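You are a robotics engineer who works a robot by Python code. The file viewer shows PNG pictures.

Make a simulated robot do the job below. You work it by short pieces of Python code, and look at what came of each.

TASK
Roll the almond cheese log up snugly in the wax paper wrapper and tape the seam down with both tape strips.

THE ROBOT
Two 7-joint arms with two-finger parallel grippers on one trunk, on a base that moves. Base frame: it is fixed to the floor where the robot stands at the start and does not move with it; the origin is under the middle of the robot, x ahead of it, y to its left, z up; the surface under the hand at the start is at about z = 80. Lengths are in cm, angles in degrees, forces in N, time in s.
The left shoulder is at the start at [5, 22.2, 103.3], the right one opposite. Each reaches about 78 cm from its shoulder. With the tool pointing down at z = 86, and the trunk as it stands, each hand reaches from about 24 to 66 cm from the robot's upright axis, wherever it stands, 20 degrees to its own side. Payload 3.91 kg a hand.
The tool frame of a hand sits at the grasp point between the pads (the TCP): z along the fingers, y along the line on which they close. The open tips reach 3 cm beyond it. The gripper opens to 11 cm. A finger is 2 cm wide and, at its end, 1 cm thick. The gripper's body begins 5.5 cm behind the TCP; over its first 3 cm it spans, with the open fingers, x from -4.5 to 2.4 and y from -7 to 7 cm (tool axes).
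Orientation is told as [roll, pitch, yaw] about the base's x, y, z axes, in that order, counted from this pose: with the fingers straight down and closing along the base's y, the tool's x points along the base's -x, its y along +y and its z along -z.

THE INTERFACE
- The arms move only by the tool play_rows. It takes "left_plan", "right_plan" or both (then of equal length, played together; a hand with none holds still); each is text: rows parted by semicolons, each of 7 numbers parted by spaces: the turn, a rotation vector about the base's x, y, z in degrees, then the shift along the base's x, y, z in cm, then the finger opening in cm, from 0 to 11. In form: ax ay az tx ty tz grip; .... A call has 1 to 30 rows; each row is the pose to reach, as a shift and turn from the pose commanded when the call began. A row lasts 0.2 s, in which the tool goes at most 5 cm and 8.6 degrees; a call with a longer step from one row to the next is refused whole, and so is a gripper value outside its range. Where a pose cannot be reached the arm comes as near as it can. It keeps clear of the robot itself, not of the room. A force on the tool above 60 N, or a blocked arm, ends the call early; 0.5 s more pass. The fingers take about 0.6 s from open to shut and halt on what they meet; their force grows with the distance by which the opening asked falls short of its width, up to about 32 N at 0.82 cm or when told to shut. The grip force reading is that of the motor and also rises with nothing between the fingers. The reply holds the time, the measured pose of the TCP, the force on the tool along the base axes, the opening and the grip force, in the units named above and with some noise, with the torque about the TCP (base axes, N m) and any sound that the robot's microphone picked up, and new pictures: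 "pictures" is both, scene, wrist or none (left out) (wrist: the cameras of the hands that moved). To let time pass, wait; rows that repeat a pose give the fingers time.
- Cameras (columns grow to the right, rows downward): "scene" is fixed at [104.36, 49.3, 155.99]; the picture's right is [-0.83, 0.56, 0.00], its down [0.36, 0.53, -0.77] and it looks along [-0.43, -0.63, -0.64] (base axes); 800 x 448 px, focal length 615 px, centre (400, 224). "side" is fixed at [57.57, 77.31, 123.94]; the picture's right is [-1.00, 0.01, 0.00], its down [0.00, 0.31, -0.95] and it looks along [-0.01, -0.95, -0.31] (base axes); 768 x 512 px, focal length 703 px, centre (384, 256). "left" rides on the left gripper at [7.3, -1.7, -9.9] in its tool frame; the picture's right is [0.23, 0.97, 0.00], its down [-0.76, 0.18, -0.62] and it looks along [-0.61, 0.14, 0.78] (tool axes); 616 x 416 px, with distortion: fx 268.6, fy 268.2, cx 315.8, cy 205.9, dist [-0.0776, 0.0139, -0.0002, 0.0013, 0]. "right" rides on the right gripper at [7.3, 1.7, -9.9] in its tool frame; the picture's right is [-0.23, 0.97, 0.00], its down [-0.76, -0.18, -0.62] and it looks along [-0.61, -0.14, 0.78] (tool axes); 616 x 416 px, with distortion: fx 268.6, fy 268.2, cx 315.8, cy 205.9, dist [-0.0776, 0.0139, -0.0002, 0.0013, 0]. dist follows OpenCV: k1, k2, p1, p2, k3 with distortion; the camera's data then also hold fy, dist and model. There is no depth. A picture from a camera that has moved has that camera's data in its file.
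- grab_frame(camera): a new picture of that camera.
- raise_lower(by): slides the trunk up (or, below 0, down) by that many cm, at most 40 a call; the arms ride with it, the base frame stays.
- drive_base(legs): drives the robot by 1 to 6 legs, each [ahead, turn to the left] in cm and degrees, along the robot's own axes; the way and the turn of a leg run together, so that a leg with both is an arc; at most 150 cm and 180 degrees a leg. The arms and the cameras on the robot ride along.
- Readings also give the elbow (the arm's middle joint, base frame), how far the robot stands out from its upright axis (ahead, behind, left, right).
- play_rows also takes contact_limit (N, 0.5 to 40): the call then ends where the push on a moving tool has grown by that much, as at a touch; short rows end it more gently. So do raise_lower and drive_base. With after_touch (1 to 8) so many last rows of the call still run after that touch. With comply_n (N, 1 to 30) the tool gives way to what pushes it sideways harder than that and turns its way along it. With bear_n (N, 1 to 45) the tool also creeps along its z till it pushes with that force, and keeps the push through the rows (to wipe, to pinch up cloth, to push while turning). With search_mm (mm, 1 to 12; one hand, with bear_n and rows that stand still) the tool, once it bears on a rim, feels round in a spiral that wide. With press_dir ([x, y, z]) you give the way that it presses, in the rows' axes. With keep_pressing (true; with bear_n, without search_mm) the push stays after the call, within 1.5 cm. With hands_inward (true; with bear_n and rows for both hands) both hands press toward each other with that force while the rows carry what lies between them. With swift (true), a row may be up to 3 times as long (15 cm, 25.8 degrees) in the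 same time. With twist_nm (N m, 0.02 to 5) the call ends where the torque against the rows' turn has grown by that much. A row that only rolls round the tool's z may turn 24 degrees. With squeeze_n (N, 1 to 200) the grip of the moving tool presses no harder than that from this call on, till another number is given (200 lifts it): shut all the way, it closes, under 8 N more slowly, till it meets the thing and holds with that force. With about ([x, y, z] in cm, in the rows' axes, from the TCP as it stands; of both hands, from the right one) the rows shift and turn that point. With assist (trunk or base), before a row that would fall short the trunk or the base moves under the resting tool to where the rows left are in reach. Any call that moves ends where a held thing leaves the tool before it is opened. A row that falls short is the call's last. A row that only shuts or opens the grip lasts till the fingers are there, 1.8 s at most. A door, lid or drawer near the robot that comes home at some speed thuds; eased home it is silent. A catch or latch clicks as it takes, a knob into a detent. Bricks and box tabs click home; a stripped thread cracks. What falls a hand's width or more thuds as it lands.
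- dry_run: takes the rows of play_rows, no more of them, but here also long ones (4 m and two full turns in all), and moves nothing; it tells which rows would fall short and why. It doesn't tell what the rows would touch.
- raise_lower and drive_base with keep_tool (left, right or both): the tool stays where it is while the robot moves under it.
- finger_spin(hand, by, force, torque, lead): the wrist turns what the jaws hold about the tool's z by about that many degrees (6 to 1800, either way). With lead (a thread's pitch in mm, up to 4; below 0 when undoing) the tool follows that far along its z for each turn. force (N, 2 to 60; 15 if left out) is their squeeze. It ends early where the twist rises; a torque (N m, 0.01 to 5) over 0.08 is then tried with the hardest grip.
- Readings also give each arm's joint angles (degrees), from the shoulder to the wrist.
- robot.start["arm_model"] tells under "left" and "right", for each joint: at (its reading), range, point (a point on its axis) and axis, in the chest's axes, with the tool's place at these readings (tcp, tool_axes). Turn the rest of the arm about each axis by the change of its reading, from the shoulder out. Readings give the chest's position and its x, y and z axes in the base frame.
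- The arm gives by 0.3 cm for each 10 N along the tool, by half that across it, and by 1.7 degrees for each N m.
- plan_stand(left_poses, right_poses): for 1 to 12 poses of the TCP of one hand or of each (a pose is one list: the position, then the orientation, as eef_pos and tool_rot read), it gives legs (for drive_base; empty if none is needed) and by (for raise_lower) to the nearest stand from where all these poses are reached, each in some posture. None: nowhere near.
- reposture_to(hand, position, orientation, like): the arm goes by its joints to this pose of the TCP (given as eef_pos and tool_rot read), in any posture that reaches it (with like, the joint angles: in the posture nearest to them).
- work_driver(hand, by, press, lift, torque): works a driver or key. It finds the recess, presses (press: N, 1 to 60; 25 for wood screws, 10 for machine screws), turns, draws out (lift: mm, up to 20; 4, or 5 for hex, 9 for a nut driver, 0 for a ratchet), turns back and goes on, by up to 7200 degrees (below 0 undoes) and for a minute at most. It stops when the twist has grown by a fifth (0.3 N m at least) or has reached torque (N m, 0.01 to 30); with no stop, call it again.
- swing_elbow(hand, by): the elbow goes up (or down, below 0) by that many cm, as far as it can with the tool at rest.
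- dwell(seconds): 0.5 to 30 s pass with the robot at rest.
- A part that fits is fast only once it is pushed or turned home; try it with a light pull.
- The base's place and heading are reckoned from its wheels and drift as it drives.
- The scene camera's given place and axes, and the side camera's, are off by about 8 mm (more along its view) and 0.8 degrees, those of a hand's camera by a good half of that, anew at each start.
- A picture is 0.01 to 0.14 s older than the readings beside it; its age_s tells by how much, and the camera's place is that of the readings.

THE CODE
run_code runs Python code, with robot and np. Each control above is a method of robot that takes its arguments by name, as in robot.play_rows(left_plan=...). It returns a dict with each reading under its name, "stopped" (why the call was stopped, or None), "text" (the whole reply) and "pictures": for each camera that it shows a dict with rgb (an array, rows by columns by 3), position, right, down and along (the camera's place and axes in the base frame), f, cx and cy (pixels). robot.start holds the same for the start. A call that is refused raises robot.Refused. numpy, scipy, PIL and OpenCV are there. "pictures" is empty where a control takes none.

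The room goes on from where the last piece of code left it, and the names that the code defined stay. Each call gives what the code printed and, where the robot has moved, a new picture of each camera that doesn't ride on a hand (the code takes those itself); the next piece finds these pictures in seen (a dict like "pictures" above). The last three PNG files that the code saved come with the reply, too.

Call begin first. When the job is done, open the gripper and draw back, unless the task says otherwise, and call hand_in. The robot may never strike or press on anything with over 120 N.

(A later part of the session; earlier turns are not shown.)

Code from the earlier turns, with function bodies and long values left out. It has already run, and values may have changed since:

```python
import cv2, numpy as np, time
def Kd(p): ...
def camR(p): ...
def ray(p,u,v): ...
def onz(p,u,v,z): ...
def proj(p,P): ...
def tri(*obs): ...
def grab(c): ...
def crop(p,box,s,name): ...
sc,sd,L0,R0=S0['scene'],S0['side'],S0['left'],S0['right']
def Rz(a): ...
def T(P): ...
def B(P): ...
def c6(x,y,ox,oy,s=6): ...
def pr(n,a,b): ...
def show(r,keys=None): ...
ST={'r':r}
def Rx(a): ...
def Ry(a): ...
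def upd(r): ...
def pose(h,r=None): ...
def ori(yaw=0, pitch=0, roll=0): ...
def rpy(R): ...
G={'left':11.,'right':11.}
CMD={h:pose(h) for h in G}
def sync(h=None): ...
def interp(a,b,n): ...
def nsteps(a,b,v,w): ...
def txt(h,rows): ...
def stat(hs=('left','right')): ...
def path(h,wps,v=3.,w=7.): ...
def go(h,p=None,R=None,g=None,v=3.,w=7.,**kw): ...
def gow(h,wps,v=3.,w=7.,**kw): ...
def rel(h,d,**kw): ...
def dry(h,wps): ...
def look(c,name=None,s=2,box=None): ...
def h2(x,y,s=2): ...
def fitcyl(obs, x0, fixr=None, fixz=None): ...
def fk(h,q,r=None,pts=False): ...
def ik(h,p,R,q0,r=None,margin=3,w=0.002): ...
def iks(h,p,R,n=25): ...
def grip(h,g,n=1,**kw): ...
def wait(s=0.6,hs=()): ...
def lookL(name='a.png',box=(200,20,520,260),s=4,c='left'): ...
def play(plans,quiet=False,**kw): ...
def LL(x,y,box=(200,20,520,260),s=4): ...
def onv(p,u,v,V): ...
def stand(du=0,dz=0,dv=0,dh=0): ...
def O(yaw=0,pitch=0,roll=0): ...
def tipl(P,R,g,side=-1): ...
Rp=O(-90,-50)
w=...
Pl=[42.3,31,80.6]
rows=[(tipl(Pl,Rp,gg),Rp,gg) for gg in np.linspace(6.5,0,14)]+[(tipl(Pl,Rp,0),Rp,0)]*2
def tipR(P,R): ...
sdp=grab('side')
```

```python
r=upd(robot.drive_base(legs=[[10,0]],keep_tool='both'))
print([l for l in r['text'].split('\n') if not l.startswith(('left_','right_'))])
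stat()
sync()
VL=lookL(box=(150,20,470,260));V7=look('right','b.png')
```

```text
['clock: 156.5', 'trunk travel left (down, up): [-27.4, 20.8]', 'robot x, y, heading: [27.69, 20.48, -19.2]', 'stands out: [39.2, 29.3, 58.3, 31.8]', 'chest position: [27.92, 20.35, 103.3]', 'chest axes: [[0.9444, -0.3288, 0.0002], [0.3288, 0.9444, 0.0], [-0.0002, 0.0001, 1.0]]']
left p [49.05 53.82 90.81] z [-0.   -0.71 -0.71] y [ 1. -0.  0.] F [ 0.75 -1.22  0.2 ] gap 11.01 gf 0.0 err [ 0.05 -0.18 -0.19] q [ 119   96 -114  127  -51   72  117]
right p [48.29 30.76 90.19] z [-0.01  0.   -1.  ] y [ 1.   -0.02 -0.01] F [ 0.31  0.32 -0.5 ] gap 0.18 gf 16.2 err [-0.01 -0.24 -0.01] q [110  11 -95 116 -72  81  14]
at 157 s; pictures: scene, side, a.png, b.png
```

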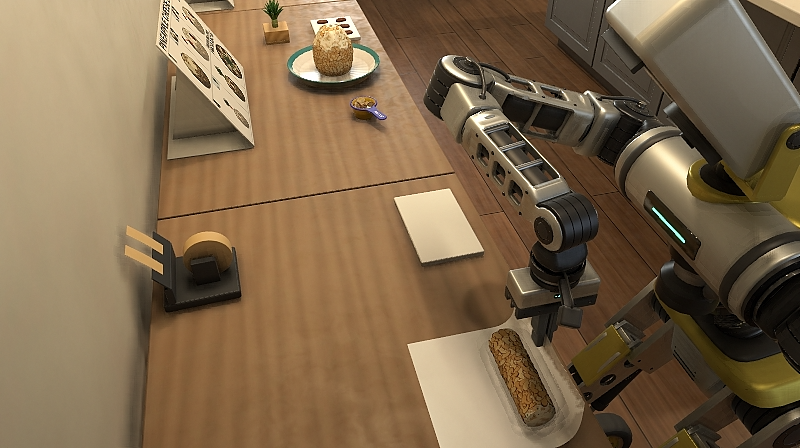

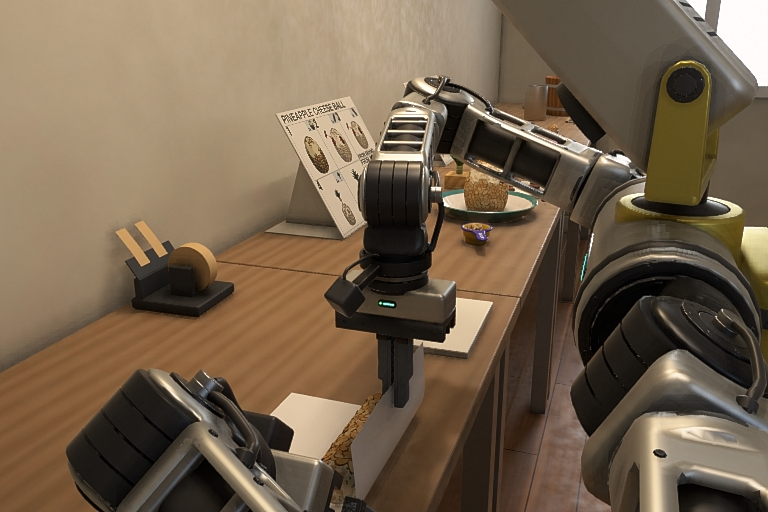

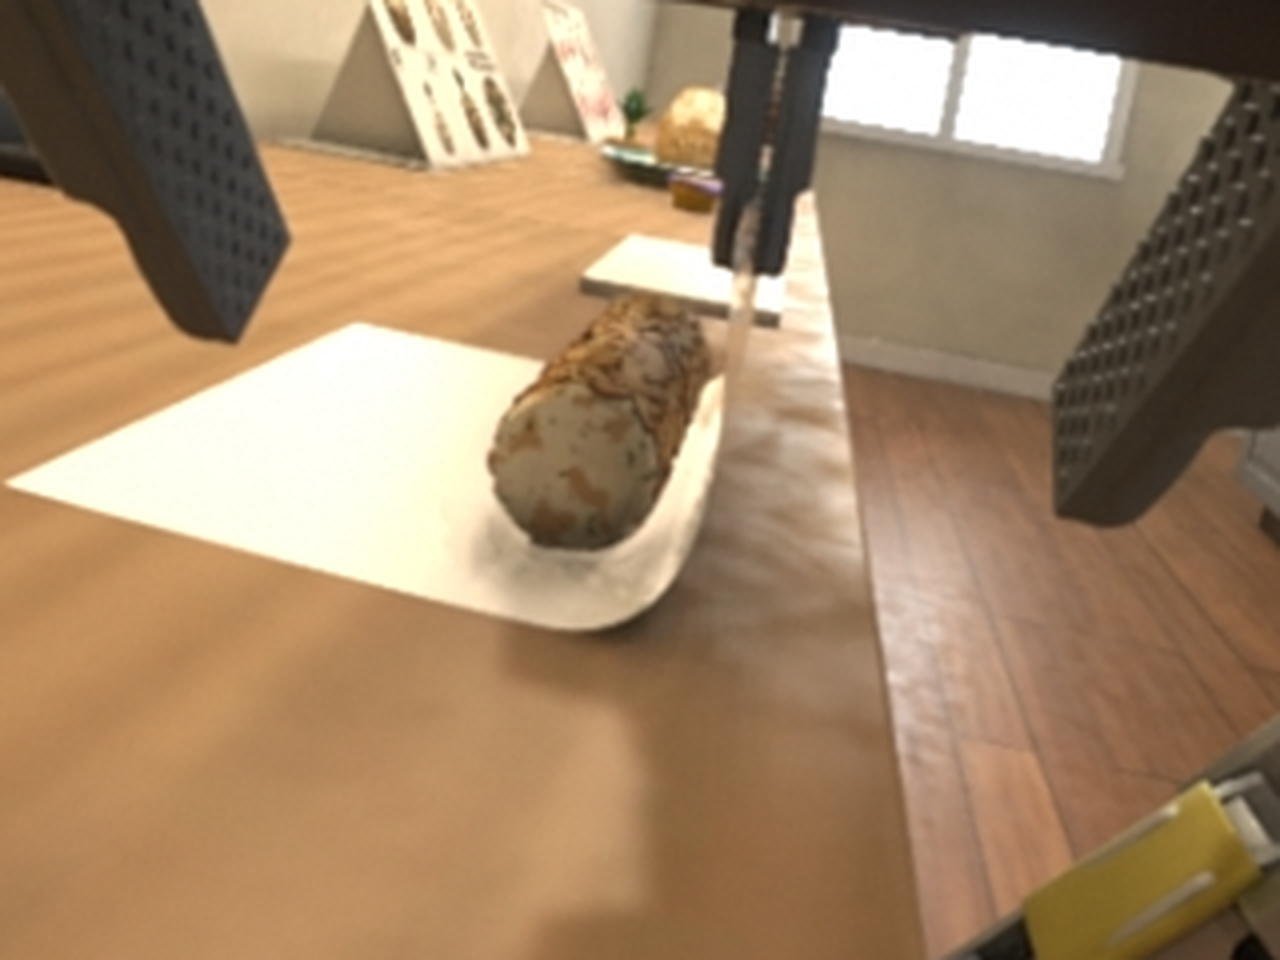

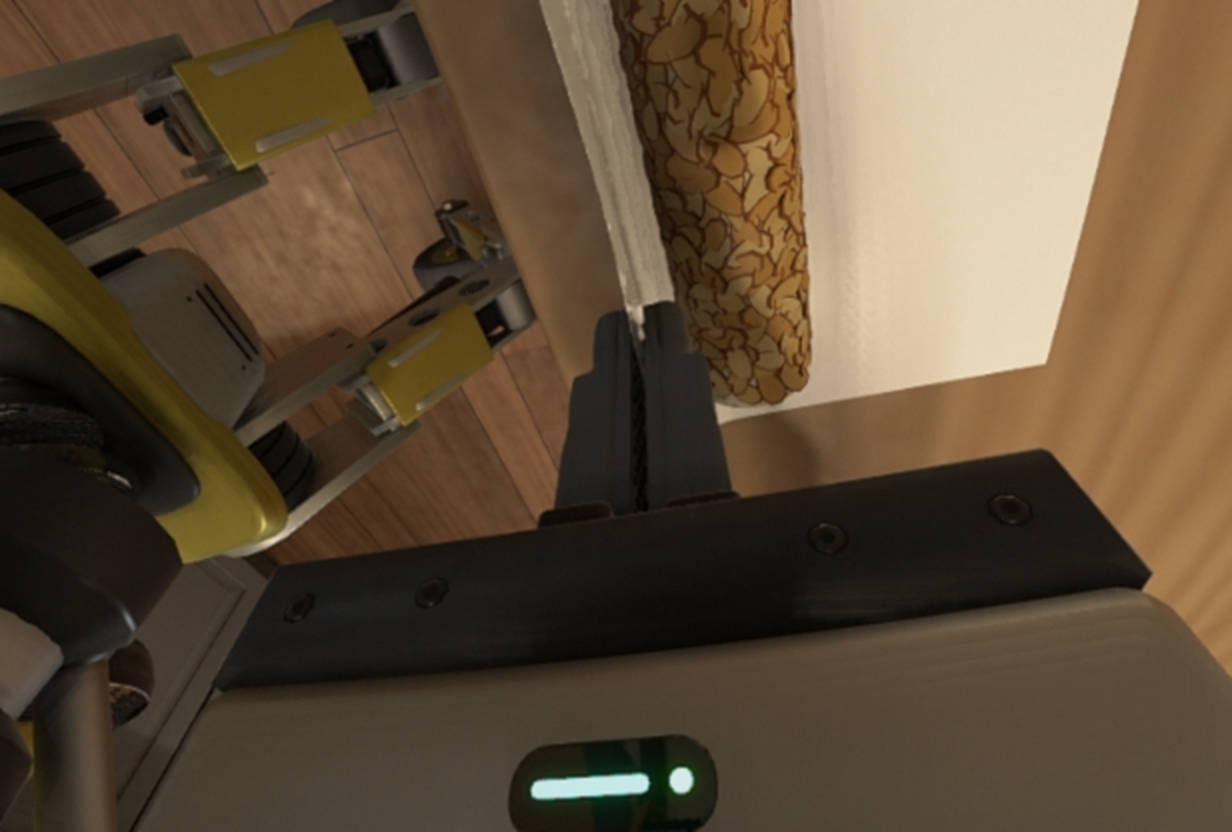

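```python
def tp(u,z,pt,v=30.9): return (tipR([u,v,z],O(-90,pt)),O(-90,pt))
w=[tp(51.2,87.2,26),tp(53.3,86.6,42),tp(55.3,86.7,48),tp(58,86.8,48)]
dry('right',w)
gow('right',w[:2],v=0.5,w=3)
wait(0.6,['right'])
lookL('c.png',box=(150,20,470,260))
gow('right',w[2:3],v=0.3,w=3)
wait(0.6,['right'])
VL=lookL(box=(150,20,470,260));V7=look('right','b.png')
```

```text
every row is in reach
right p [55.34 30.96 88.81] z [-0.67  0.02 -0.74] y [ 0.74 -0.02 -0.67] F [-0.7   0.18 -0.6 ] gap 0.18 gf 16.5 err [ 0.03  0.1  -0.02] q [ 92   6 -93  72 -48 103 -19]
right p [55.38 30.94 88.8 ] z [-0.67  0.02 -0.75] y [ 0.75 -0.02 -0.67] F [-0.3  -0.95  0.9 ] gap 0.18 gf 16.5 err [ 0.08  0.09 -0.03] q [ 92   6 -93  72 -48 103 -19]
right p [57.5  30.87 88.66] z [-0.74  0.02 -0.67] y [ 0.67 -0.02 -0.74] F [-0.38  0.18 -0.9 ] gap 0.18 gf 16.1 err [-0.03  0.02 -0.05] q [ 89   2 -93  60 -46 110 -24]
right p [57.48 30.88 88.67] z [-0.74  0.02 -0.67] y [ 0.67 -0.02 -0.74] F [-0.17  0.79  0.6 ] gap 0.18 gf 16.1 err [-0.05  0.03 -0.04] q [ 90   2 -93  60 -46 110 -24]
at 163 s; pictures: scene, side, c.png, a.png, b.png
```

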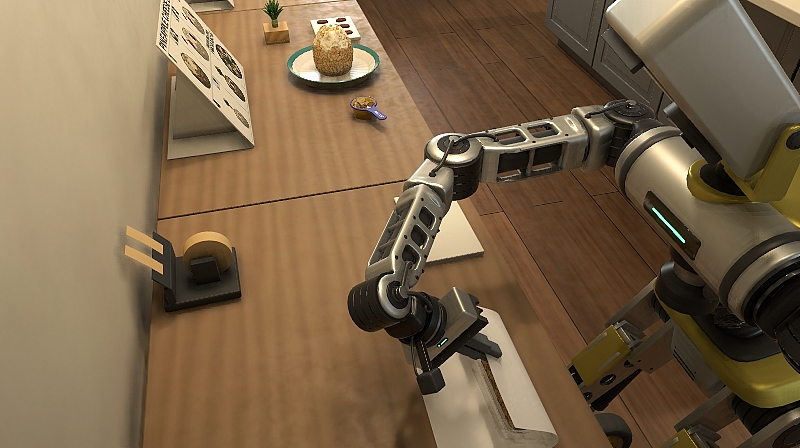

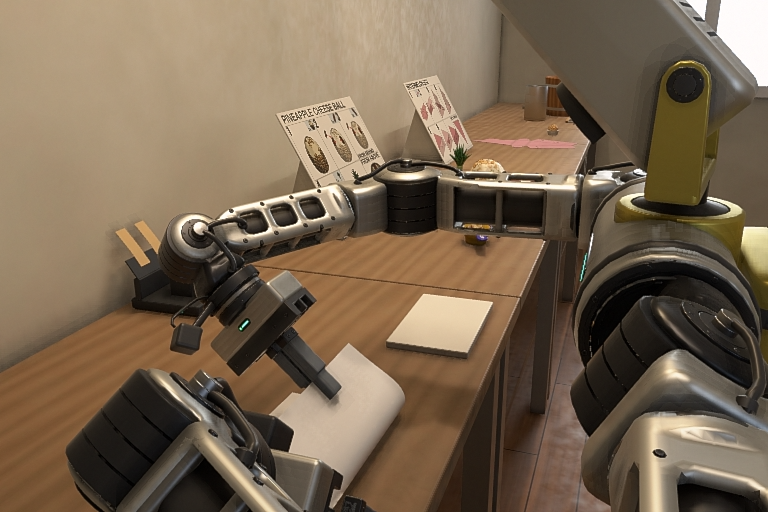

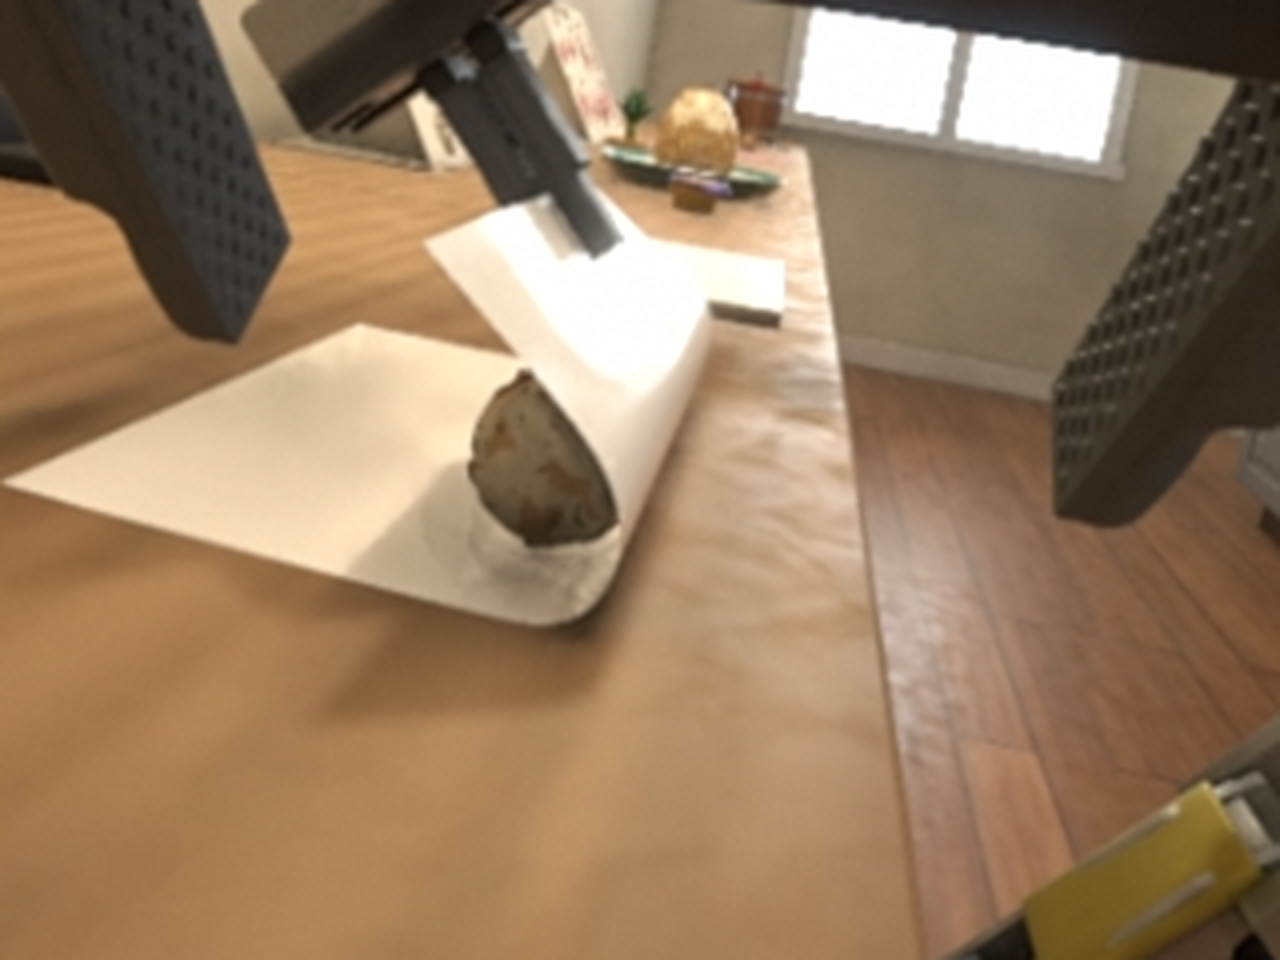

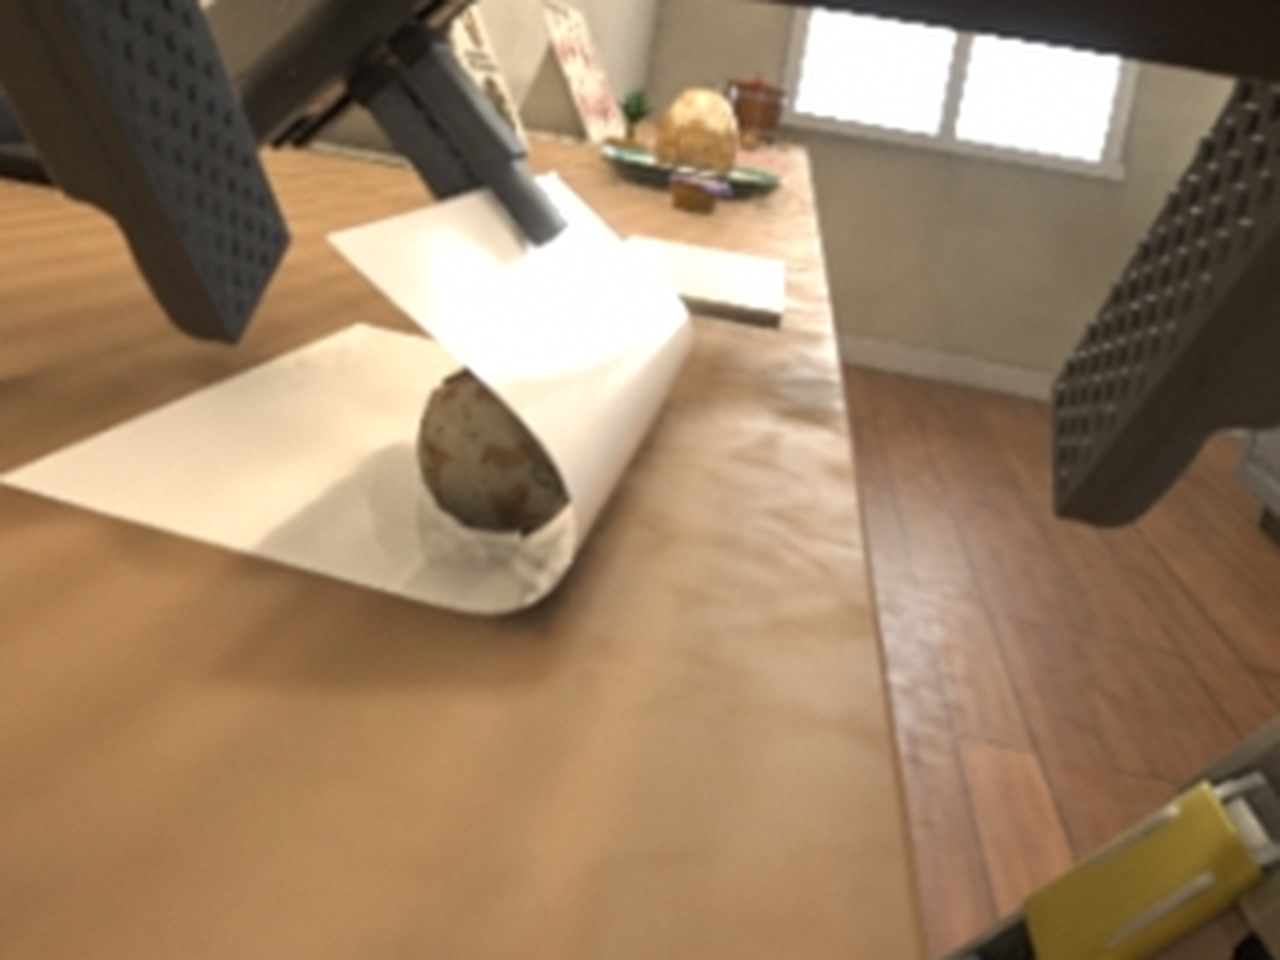

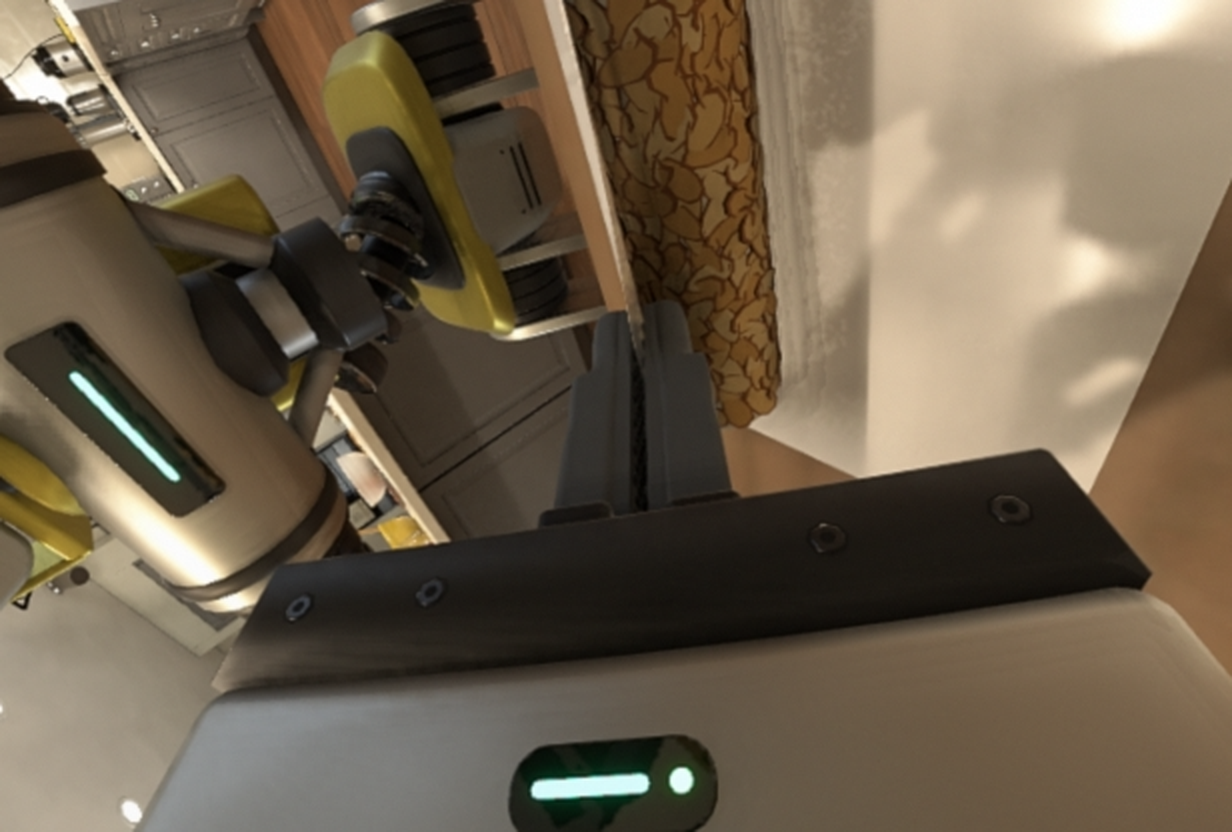

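```python
bx=(150,20,470,260)
print('far-left corner',T(onz(VL,*LL(-1,482,bx),80.09)),'far-right',T(onz(VL,*LL(358,323,bx),80.09)))
print('log far side',onv(VL,*LL(417,450,bx),39.5),'log bottom',onv(VL,*LL(500,533,bx),39.5))
print(fitcyl([(V7,*h2(*q)) for q in [(748,10),(762,200),(780,370)]],[53.3,0,82.5,2.3,31.6],fixz=82.65,fixr=2.4))
print([T(onz(V7,*h2(*q),80.09)) for q in [(1231,195),(1092,492)]])
gow('right',[tp(57.9,85.7,46)],v=0.3,w=3)
wait(0.6,['right'])
VL=lookL(box=(200,20,520,260));V7=look('right','b.png')
```

```text
far-left corner [65.38 42.85 80.09] far-right [64.56 21.06 80.09]
log far side [55.48 39.5  82.15] log bottom [52.91 39.5  80.39]
(array([53.85,  0.02, 82.5 ,  2.3 ]), array([ 0.04, -0.08,  0.03]))
[array([65.66, 32.93, 80.09]), array([65.28, 24.69, 80.09])]
right p [59.97 30.82 87.82] z [-0.72  0.02 -0.69] y [ 0.69 -0.02 -0.72] F [-0.07  0.19 -0.2 ] gap 0.18 gf 16.1 err [-0.08 -0.03  0.04] q [ 89  -2 -94  50 -49 113 -30]
right p [59.95 30.83 87.83] z [-0.72  0.02 -0.69] y [ 0.69 -0.02 -0.72] F [-0.31 -0.32  0.  ] gap 0.18 gf 16.2 err [-0.11 -0.03  0.05] q [ 89  -2 -94  50 -49 113 -30]
at 166 s; pictures: scene, side, a.png, b.png
```

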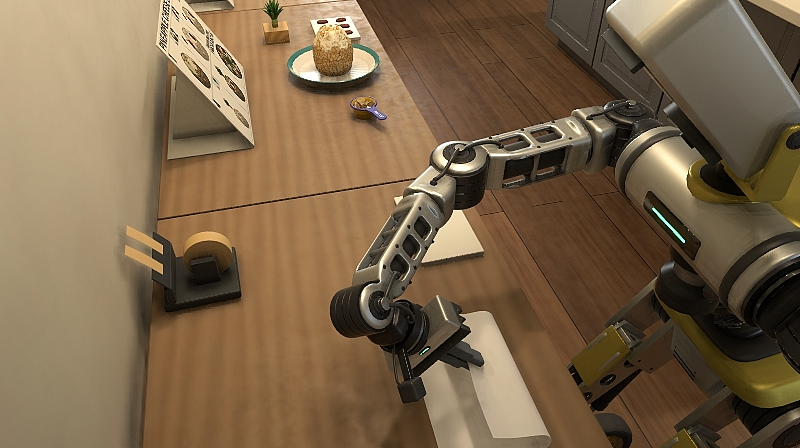

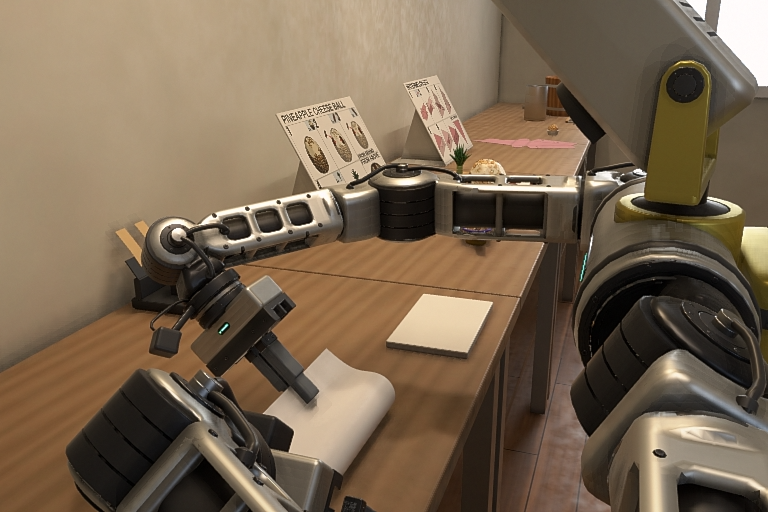

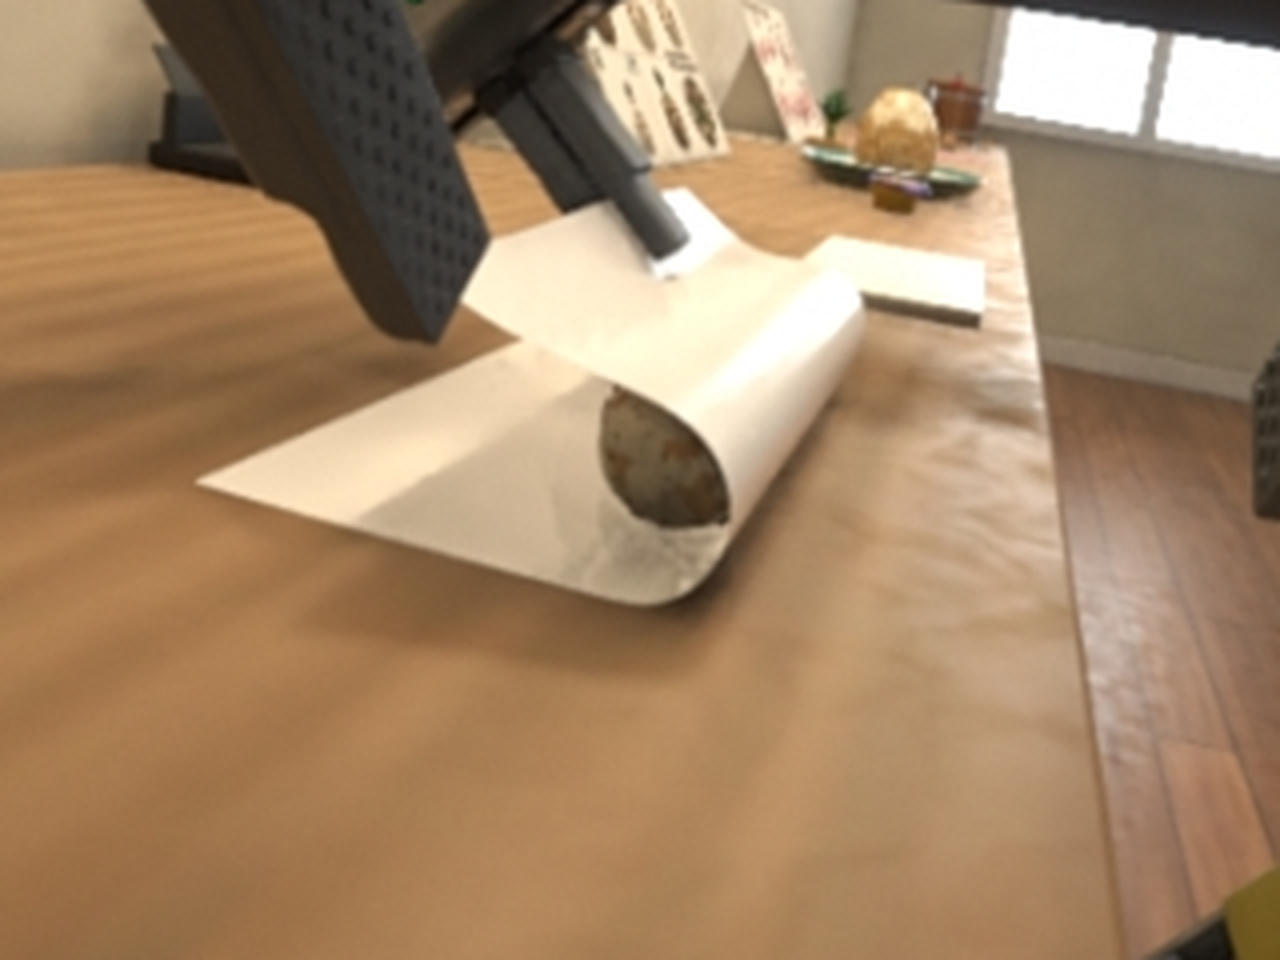

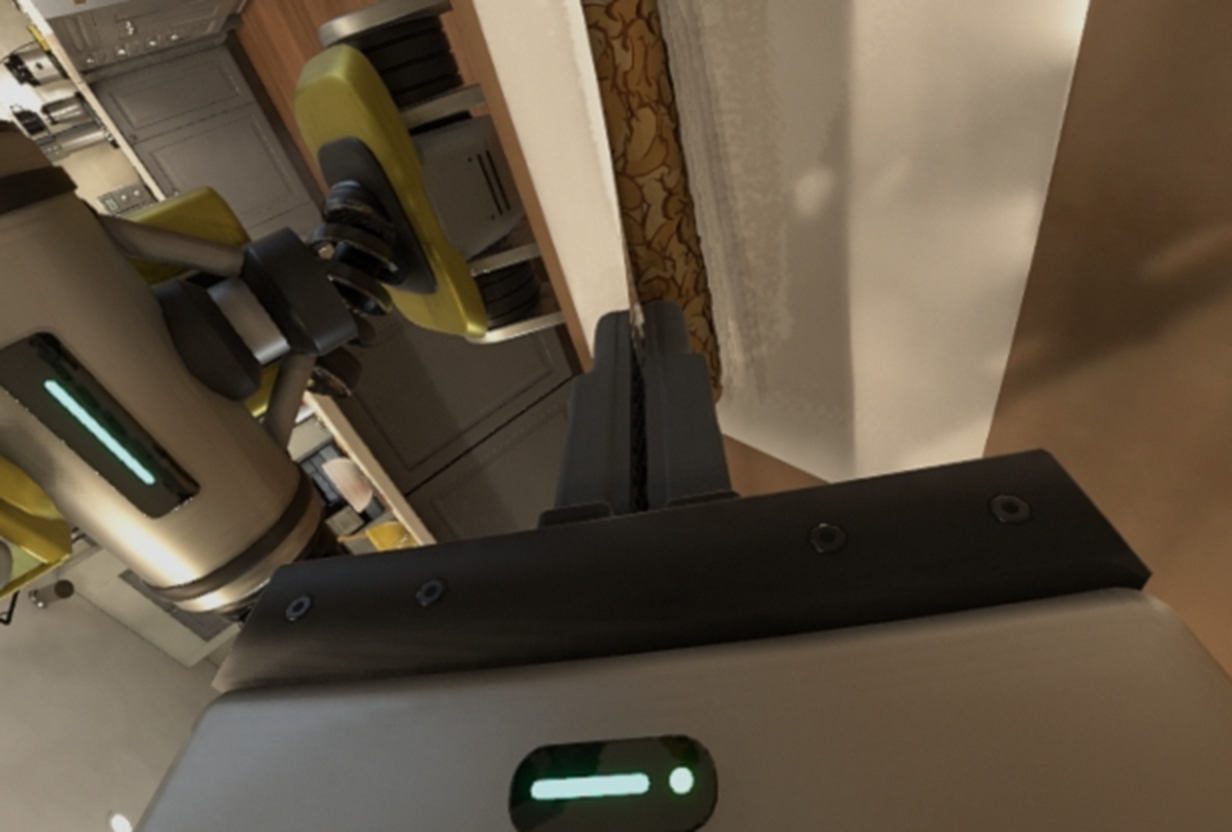

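```python
bx=(200,20,520,260)
print('far-left corner',T(onz(VL,*LL(196,482,bx),80.09)))
print('log far side',onv(VL,*LL(600,440,bx),39.5),'log bottom',onv(VL,*LL(680,527,bx),39.5))
print(fitcyl([(V7,*h2(*q)) for q in [(657,10),(692,220),(720,380)]],[54.3,0,82.5,2.3,31.6],fixz=82.65,fixr=2.4))
print([T(onz(V7,*h2(*q),80.09)) for q in [(1088,3),(1030,260),(984,452)]])
RL=O(-90,0,-55)
print(RL)
def tipLow(P,R): # P: lowest edge of the shut fingertips (camera side)
    return np.array(P,float)-3*R[:,2]-1*R[:,0]
w=[(tipLow([54.4,46,89],RL),RL),(tipLow([54.4,37.6,87],RL),RL),(tipLow([54.4,37.6,85.3],RL),RL)]
dry('left',w)
gow('left',[w[0]+(0,)],v=1.5,w=4)
wait(0.6)
VL=lookL(box=(150,20,470,260))
```

```text
far-left corner [65.43 42.89 80.09]
log far side [55.98 39.5  82.32] log bottom [53.47 39.5  80.42]
(array([54.4 ,  0.03, 82.5 ,  2.3 ]), array([ 0.02, -0.03,  0.01]))
[array([65.8 , 36.54, 80.09]), array([65.59, 31.61, 80.09]), array([65.39, 25.47, 80.09])]
[[ 0.01  1.   -0.02]
 [ 0.57 -0.02 -0.82]
 [-0.82 -0.   -0.57]]
every row is in reach
left p [54.49 47.9  91.72] z [-0.02 -0.82 -0.58] y [ 1.   -0.02 -0.  ] F [0.02 0.85 1.6 ] gap 0.0 gf 23.6 err [0.05 0.02 0.18] q [ 113   80 -116  120  -38   57  109]
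at 168 s; pictures: scene, side, a.png
```

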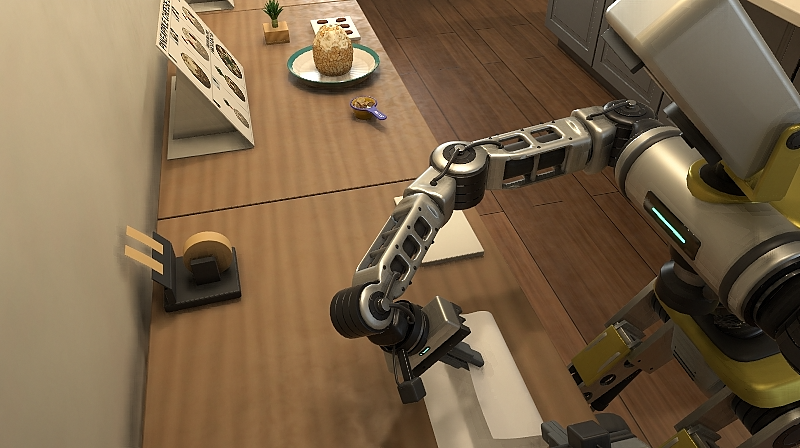

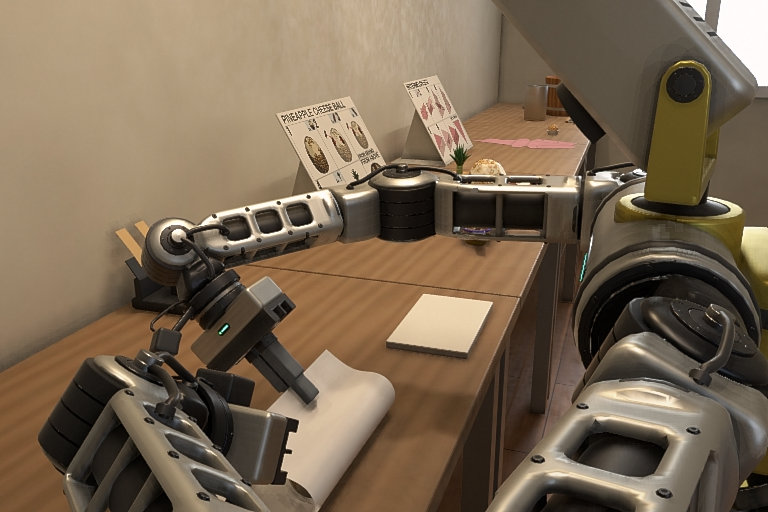

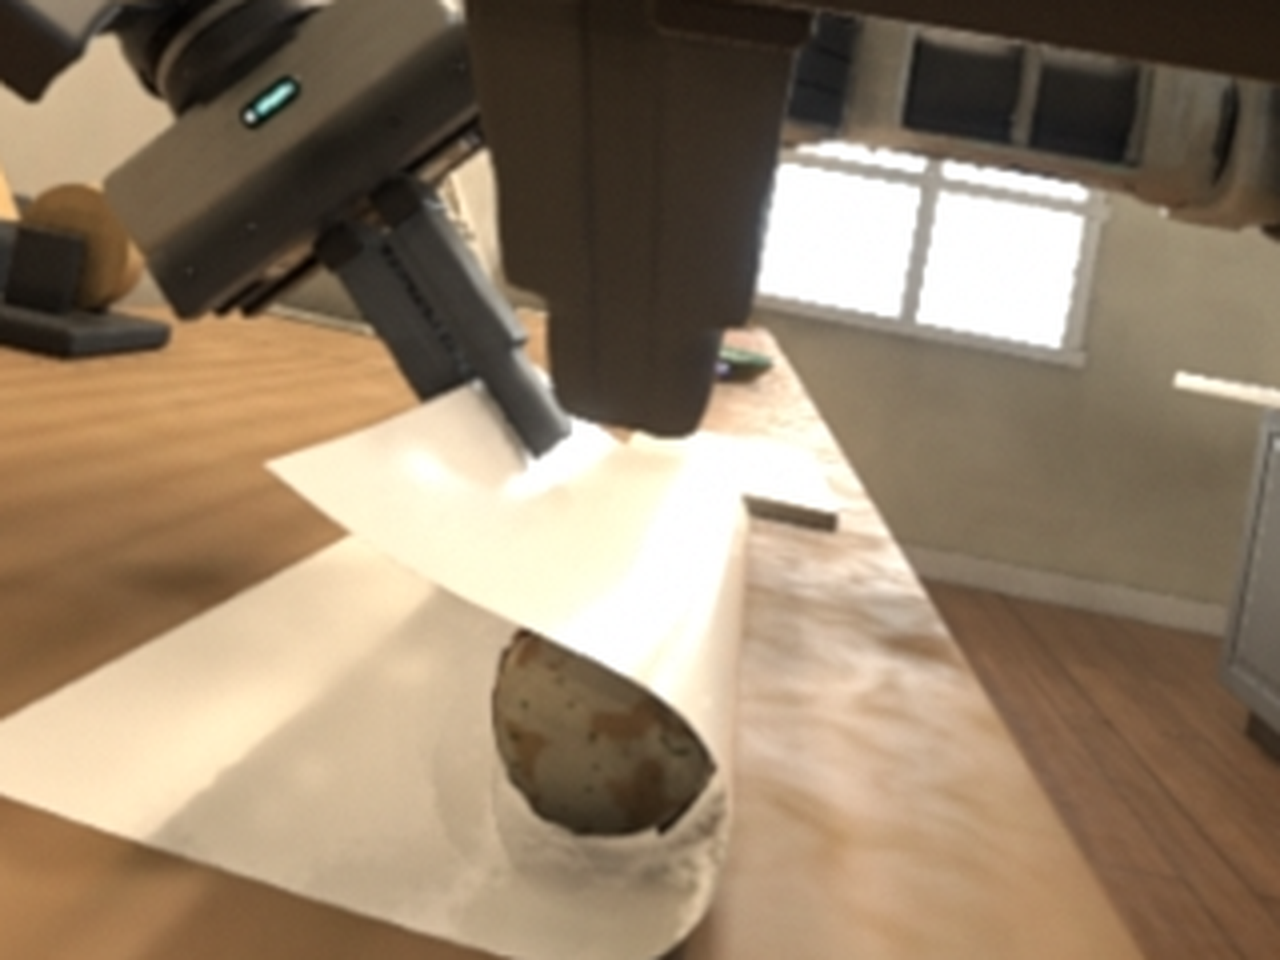

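```python
bx=(150,20,470,260)
print('log far side',onv(VL,*LL(493,715,bx),39.5),'log bottom',onv(VL,*LL(600,835,bx),39.5))
p,R=pose('left');tipm=p+3*R[:,2]+R[:,0]
print('tip',tipm,onv(VL,*LL(552,415,bx),tipm[1]),onv(VL,*LL(702,428,bx),tipm[1]))
gow('left',[(tipLow([54.1,37.4,88],RL),RL)],v=1,w=4)
gow('left',[(tipLow([54.1,37.4,86.0],RL),RL)],v=0.4,w=4)
wait(0.6,['left'])
VL=lookL(box=(150,0,470,240))
```

```text
log far side [56.12 39.5  82.3 ] log bottom [53.66 39.5  80.51]
tip [54.45 46.03 89.17] [55.15 46.03 89.19] [53.19 46.03 89.42]
left p [54.2  39.37 90.64] z [-0.02 -0.82 -0.58] y [ 1.   -0.02  0.  ] F [ 0.22 -0.03  0.8 ] gap 0.0 gf 24.3 err [0.07 0.08 0.1 ] q [ 112   66 -119  126  -40   39  118]
left p [54.2  39.37 88.58] z [-0.02 -0.82 -0.58] y [ 1.   -0.02 -0.  ] F [-0.25 -0.51 -0.1 ] gap 0.0 gf 24.0 err [0.07 0.08 0.04] q [ 109   66 -120  125  -41   37  116]
left p [54.2  39.37 88.62] z [-0.02 -0.82 -0.58] y [ 1.   -0.02  0.  ] F [-0.69 -0.14 -0.7 ] gap 0.0 gf 23.6 err [0.07 0.08 0.08] q [ 109   66 -120  125  -41   37  116]
at 172 s; pictures: scene, side, a.png
```

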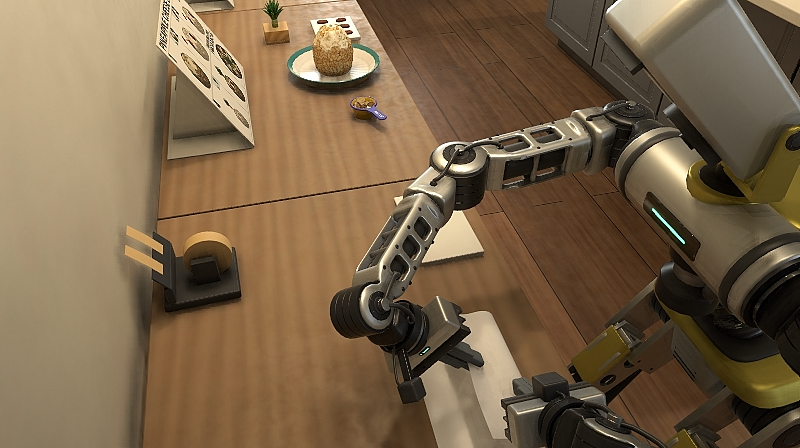

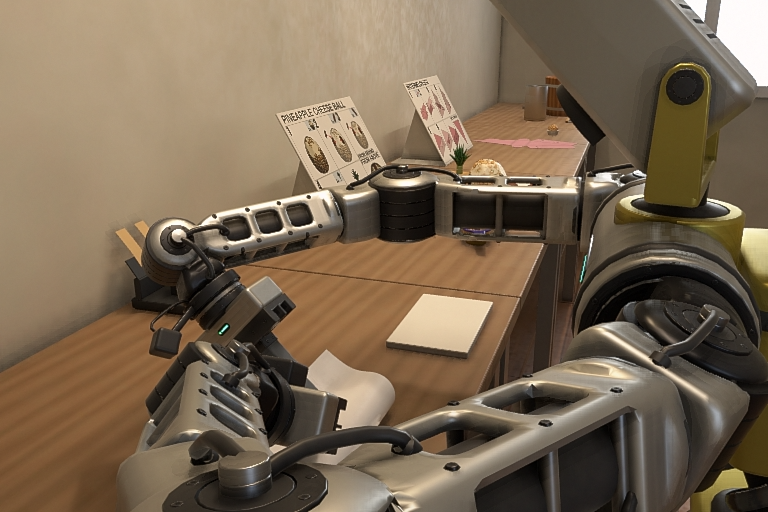

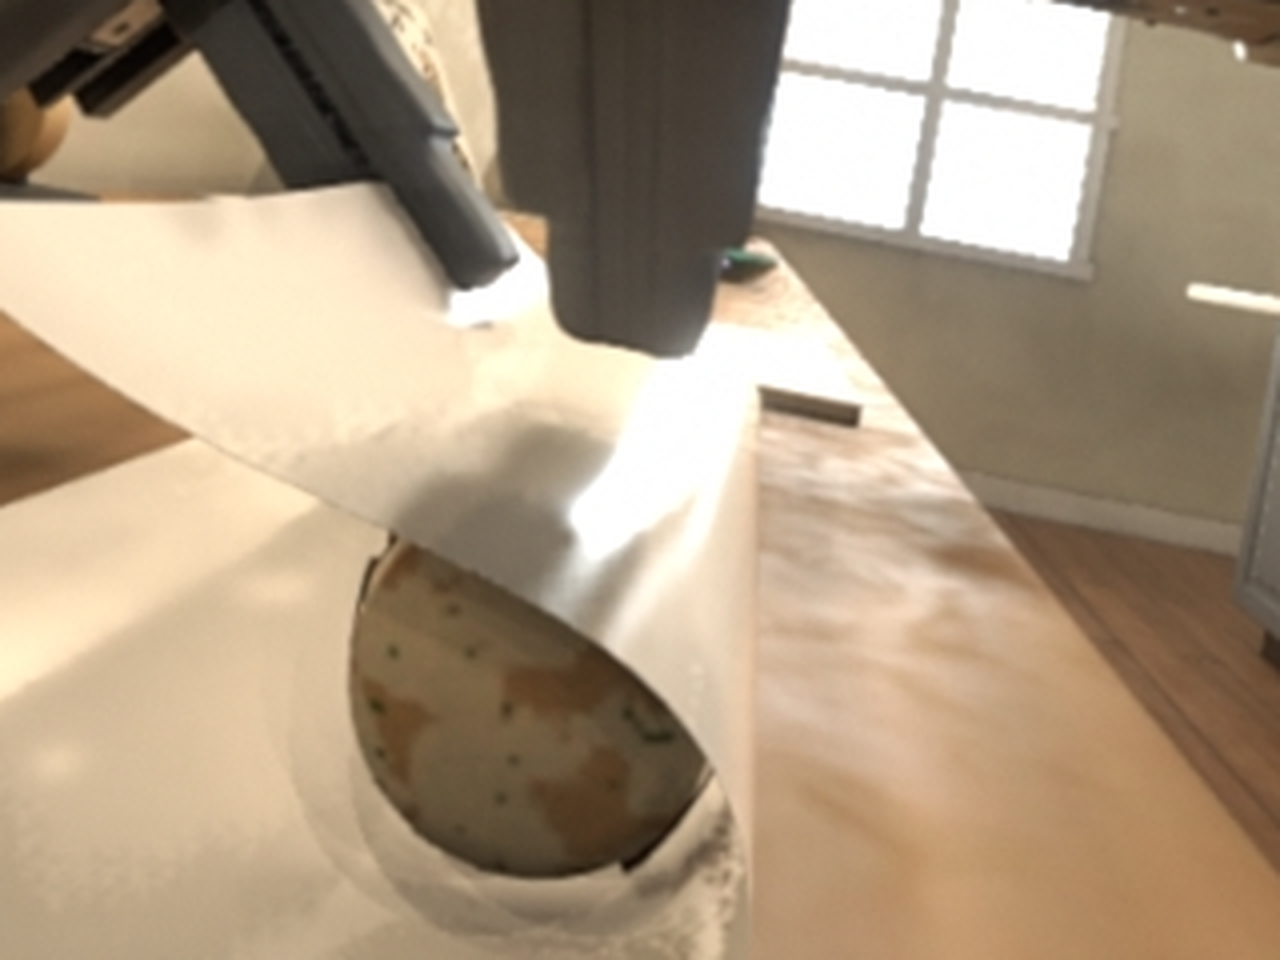

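```python
def hold(h,n=3.,rows=4,**kw):
    return play({h:[(CMD[h][0],CMD[h][1],G[h])]*rows},bear_n=n,press_dir=[0,0,-1],keep_pressing=True,**kw)
gow('left',[(tipLow([54.1,37.4,85.35],RL),RL)],v=0.1,w=4)
wait(0.8,['left'])
hold('left',3)
wait(1,['left'])
p,R=pose('left');print(p+3*R[:,2]+R[:,0])
VL=lookL(box=(150,0,470,240))
```

```text
left p [54.2  39.29 88.01] z [-0.02 -0.82 -0.58] y [ 1.   -0.02 -0.  ] F [ 0.36 -0.72 -0.8 ] gap 0.0 gf 23.5 err [0.06 0.01 0.12] q [ 108   66 -120  125  -41   36  115]
left p [54.19 39.29 88.01] z [-0.02 -0.82 -0.58] y [ 1.   -0.02 -0.  ] F [ 0.39 -0.5  -0.6 ] gap 0.0 gf 23.7 err [0.05 0.01 0.12] q [ 108   66 -120  125  -41   36  115]
left p [54.22 39.24 87.59] z [-0.02 -0.82 -0.58] y [ 1.   -0.02  0.  ] F [-0.58  0.43  1.8 ] gap 0.0 gf 23.1 err [0. 0. 0.] q [ 108   66 -120  125  -41   36  114]
left p [54.21 39.24 87.58] z [-0.02 -0.82 -0.58] y [ 1.   -0.02  0.  ] F [0.06 0.44 1.5 ] gap 0.0 gf 23.8 err [-0.01  0.01 -0.01] q [ 107   66 -120  125  -41   36  114]
[54.17 37.36 85.04]
at 177 s; pictures: scene, side, a.png
```

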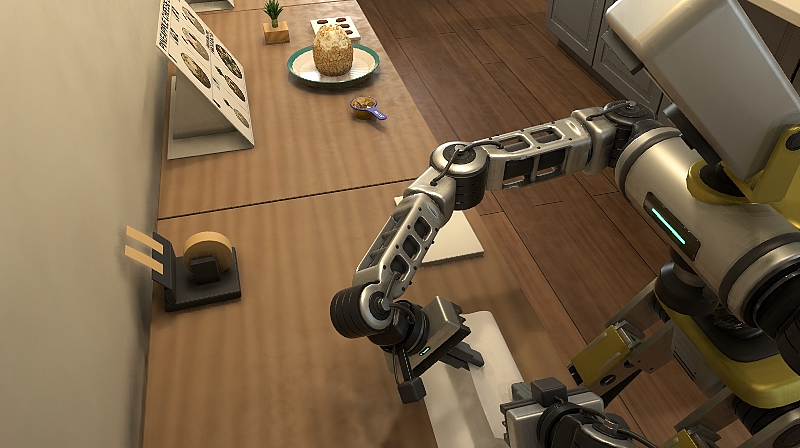

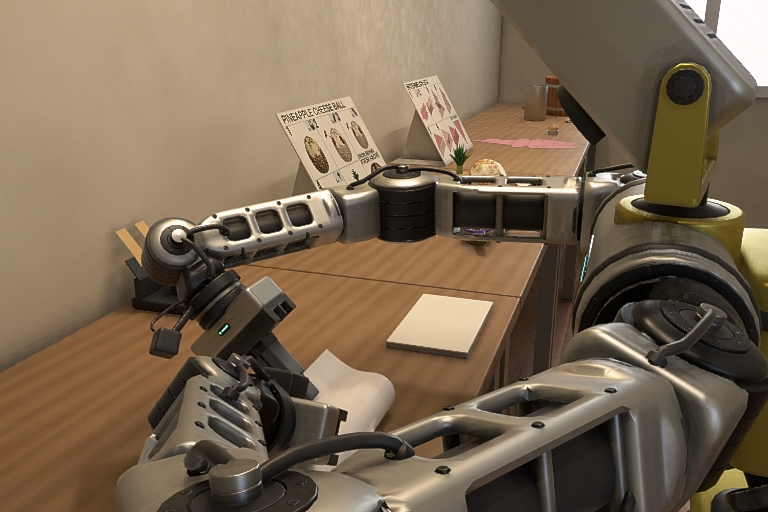

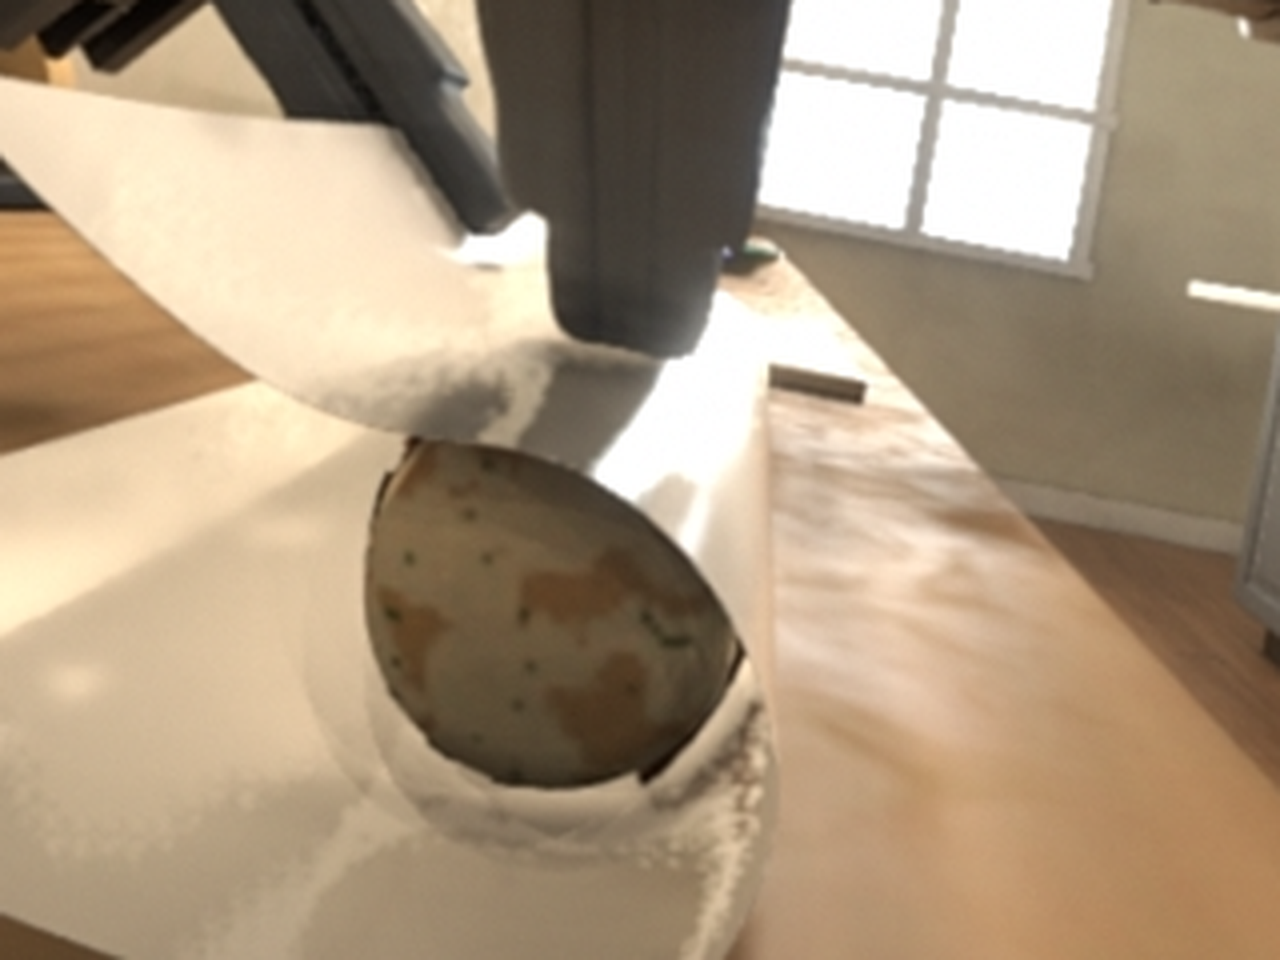

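```python
hold('left',4)
grip('right',1.6)
p,R=CMD['right']
go('right',p+np.array([3.6,0,1.2]),v=0.5)
wait(1,['left','right'])
VL=lookL(box=(150,0,550,260),s=3);V7=look('right','b.png')
```

```text
left p [54.21 39.24 87.57] z [-0.02 -0.82 -0.57] y [ 1.   -0.02 -0.  ] F [-0.26  0.76  4.  ] gap 0.0 gf 23.7 err [0. 0. 0.] q [ 107   66 -120  125  -41   36  114]
right p [60.   30.91 87.75] z [-0.72  0.02 -0.69] y [ 0.69 -0.02 -0.72] F [ 0.76 -0.37 -0.6 ] gap 1.58 gf 0.1 err [-0.06  0.05 -0.03] q [ 89  -2 -94  50 -49 113 -30]
right p [63.51 30.86 88.96] z [-0.71  0.02 -0.7 ] y [ 0.7  -0.01 -0.71] F [ 0.38 -0.18  0.4 ] gap 1.58 gf 0.1 err [-0.15  0.   -0.02] q [ 101  -17 -144   28   -7  114  -54]
left p [54.21 39.29 87.44] z [-0.02 -0.82 -0.57] y [ 1.   -0.02 -0.  ] F [0.12 0.57 2.7 ] gap 0.0 gf 23.3 err [ 0.01  0.04 -0.13] q [ 106   66 -120  125  -42   35  114]
right p [63.52 30.84 88.94] z [-0.71  0.02 -0.7 ] y [ 0.7  -0.01 -0.71] F [ 0.42 -0.28  0.6 ] gap 1.58 gf 0.1 err [-0.14 -0.02 -0.04] q [ 101  -17 -144   28   -7  114  -54]
at 183 s; pictures: scene, side, a.png, b.png
```

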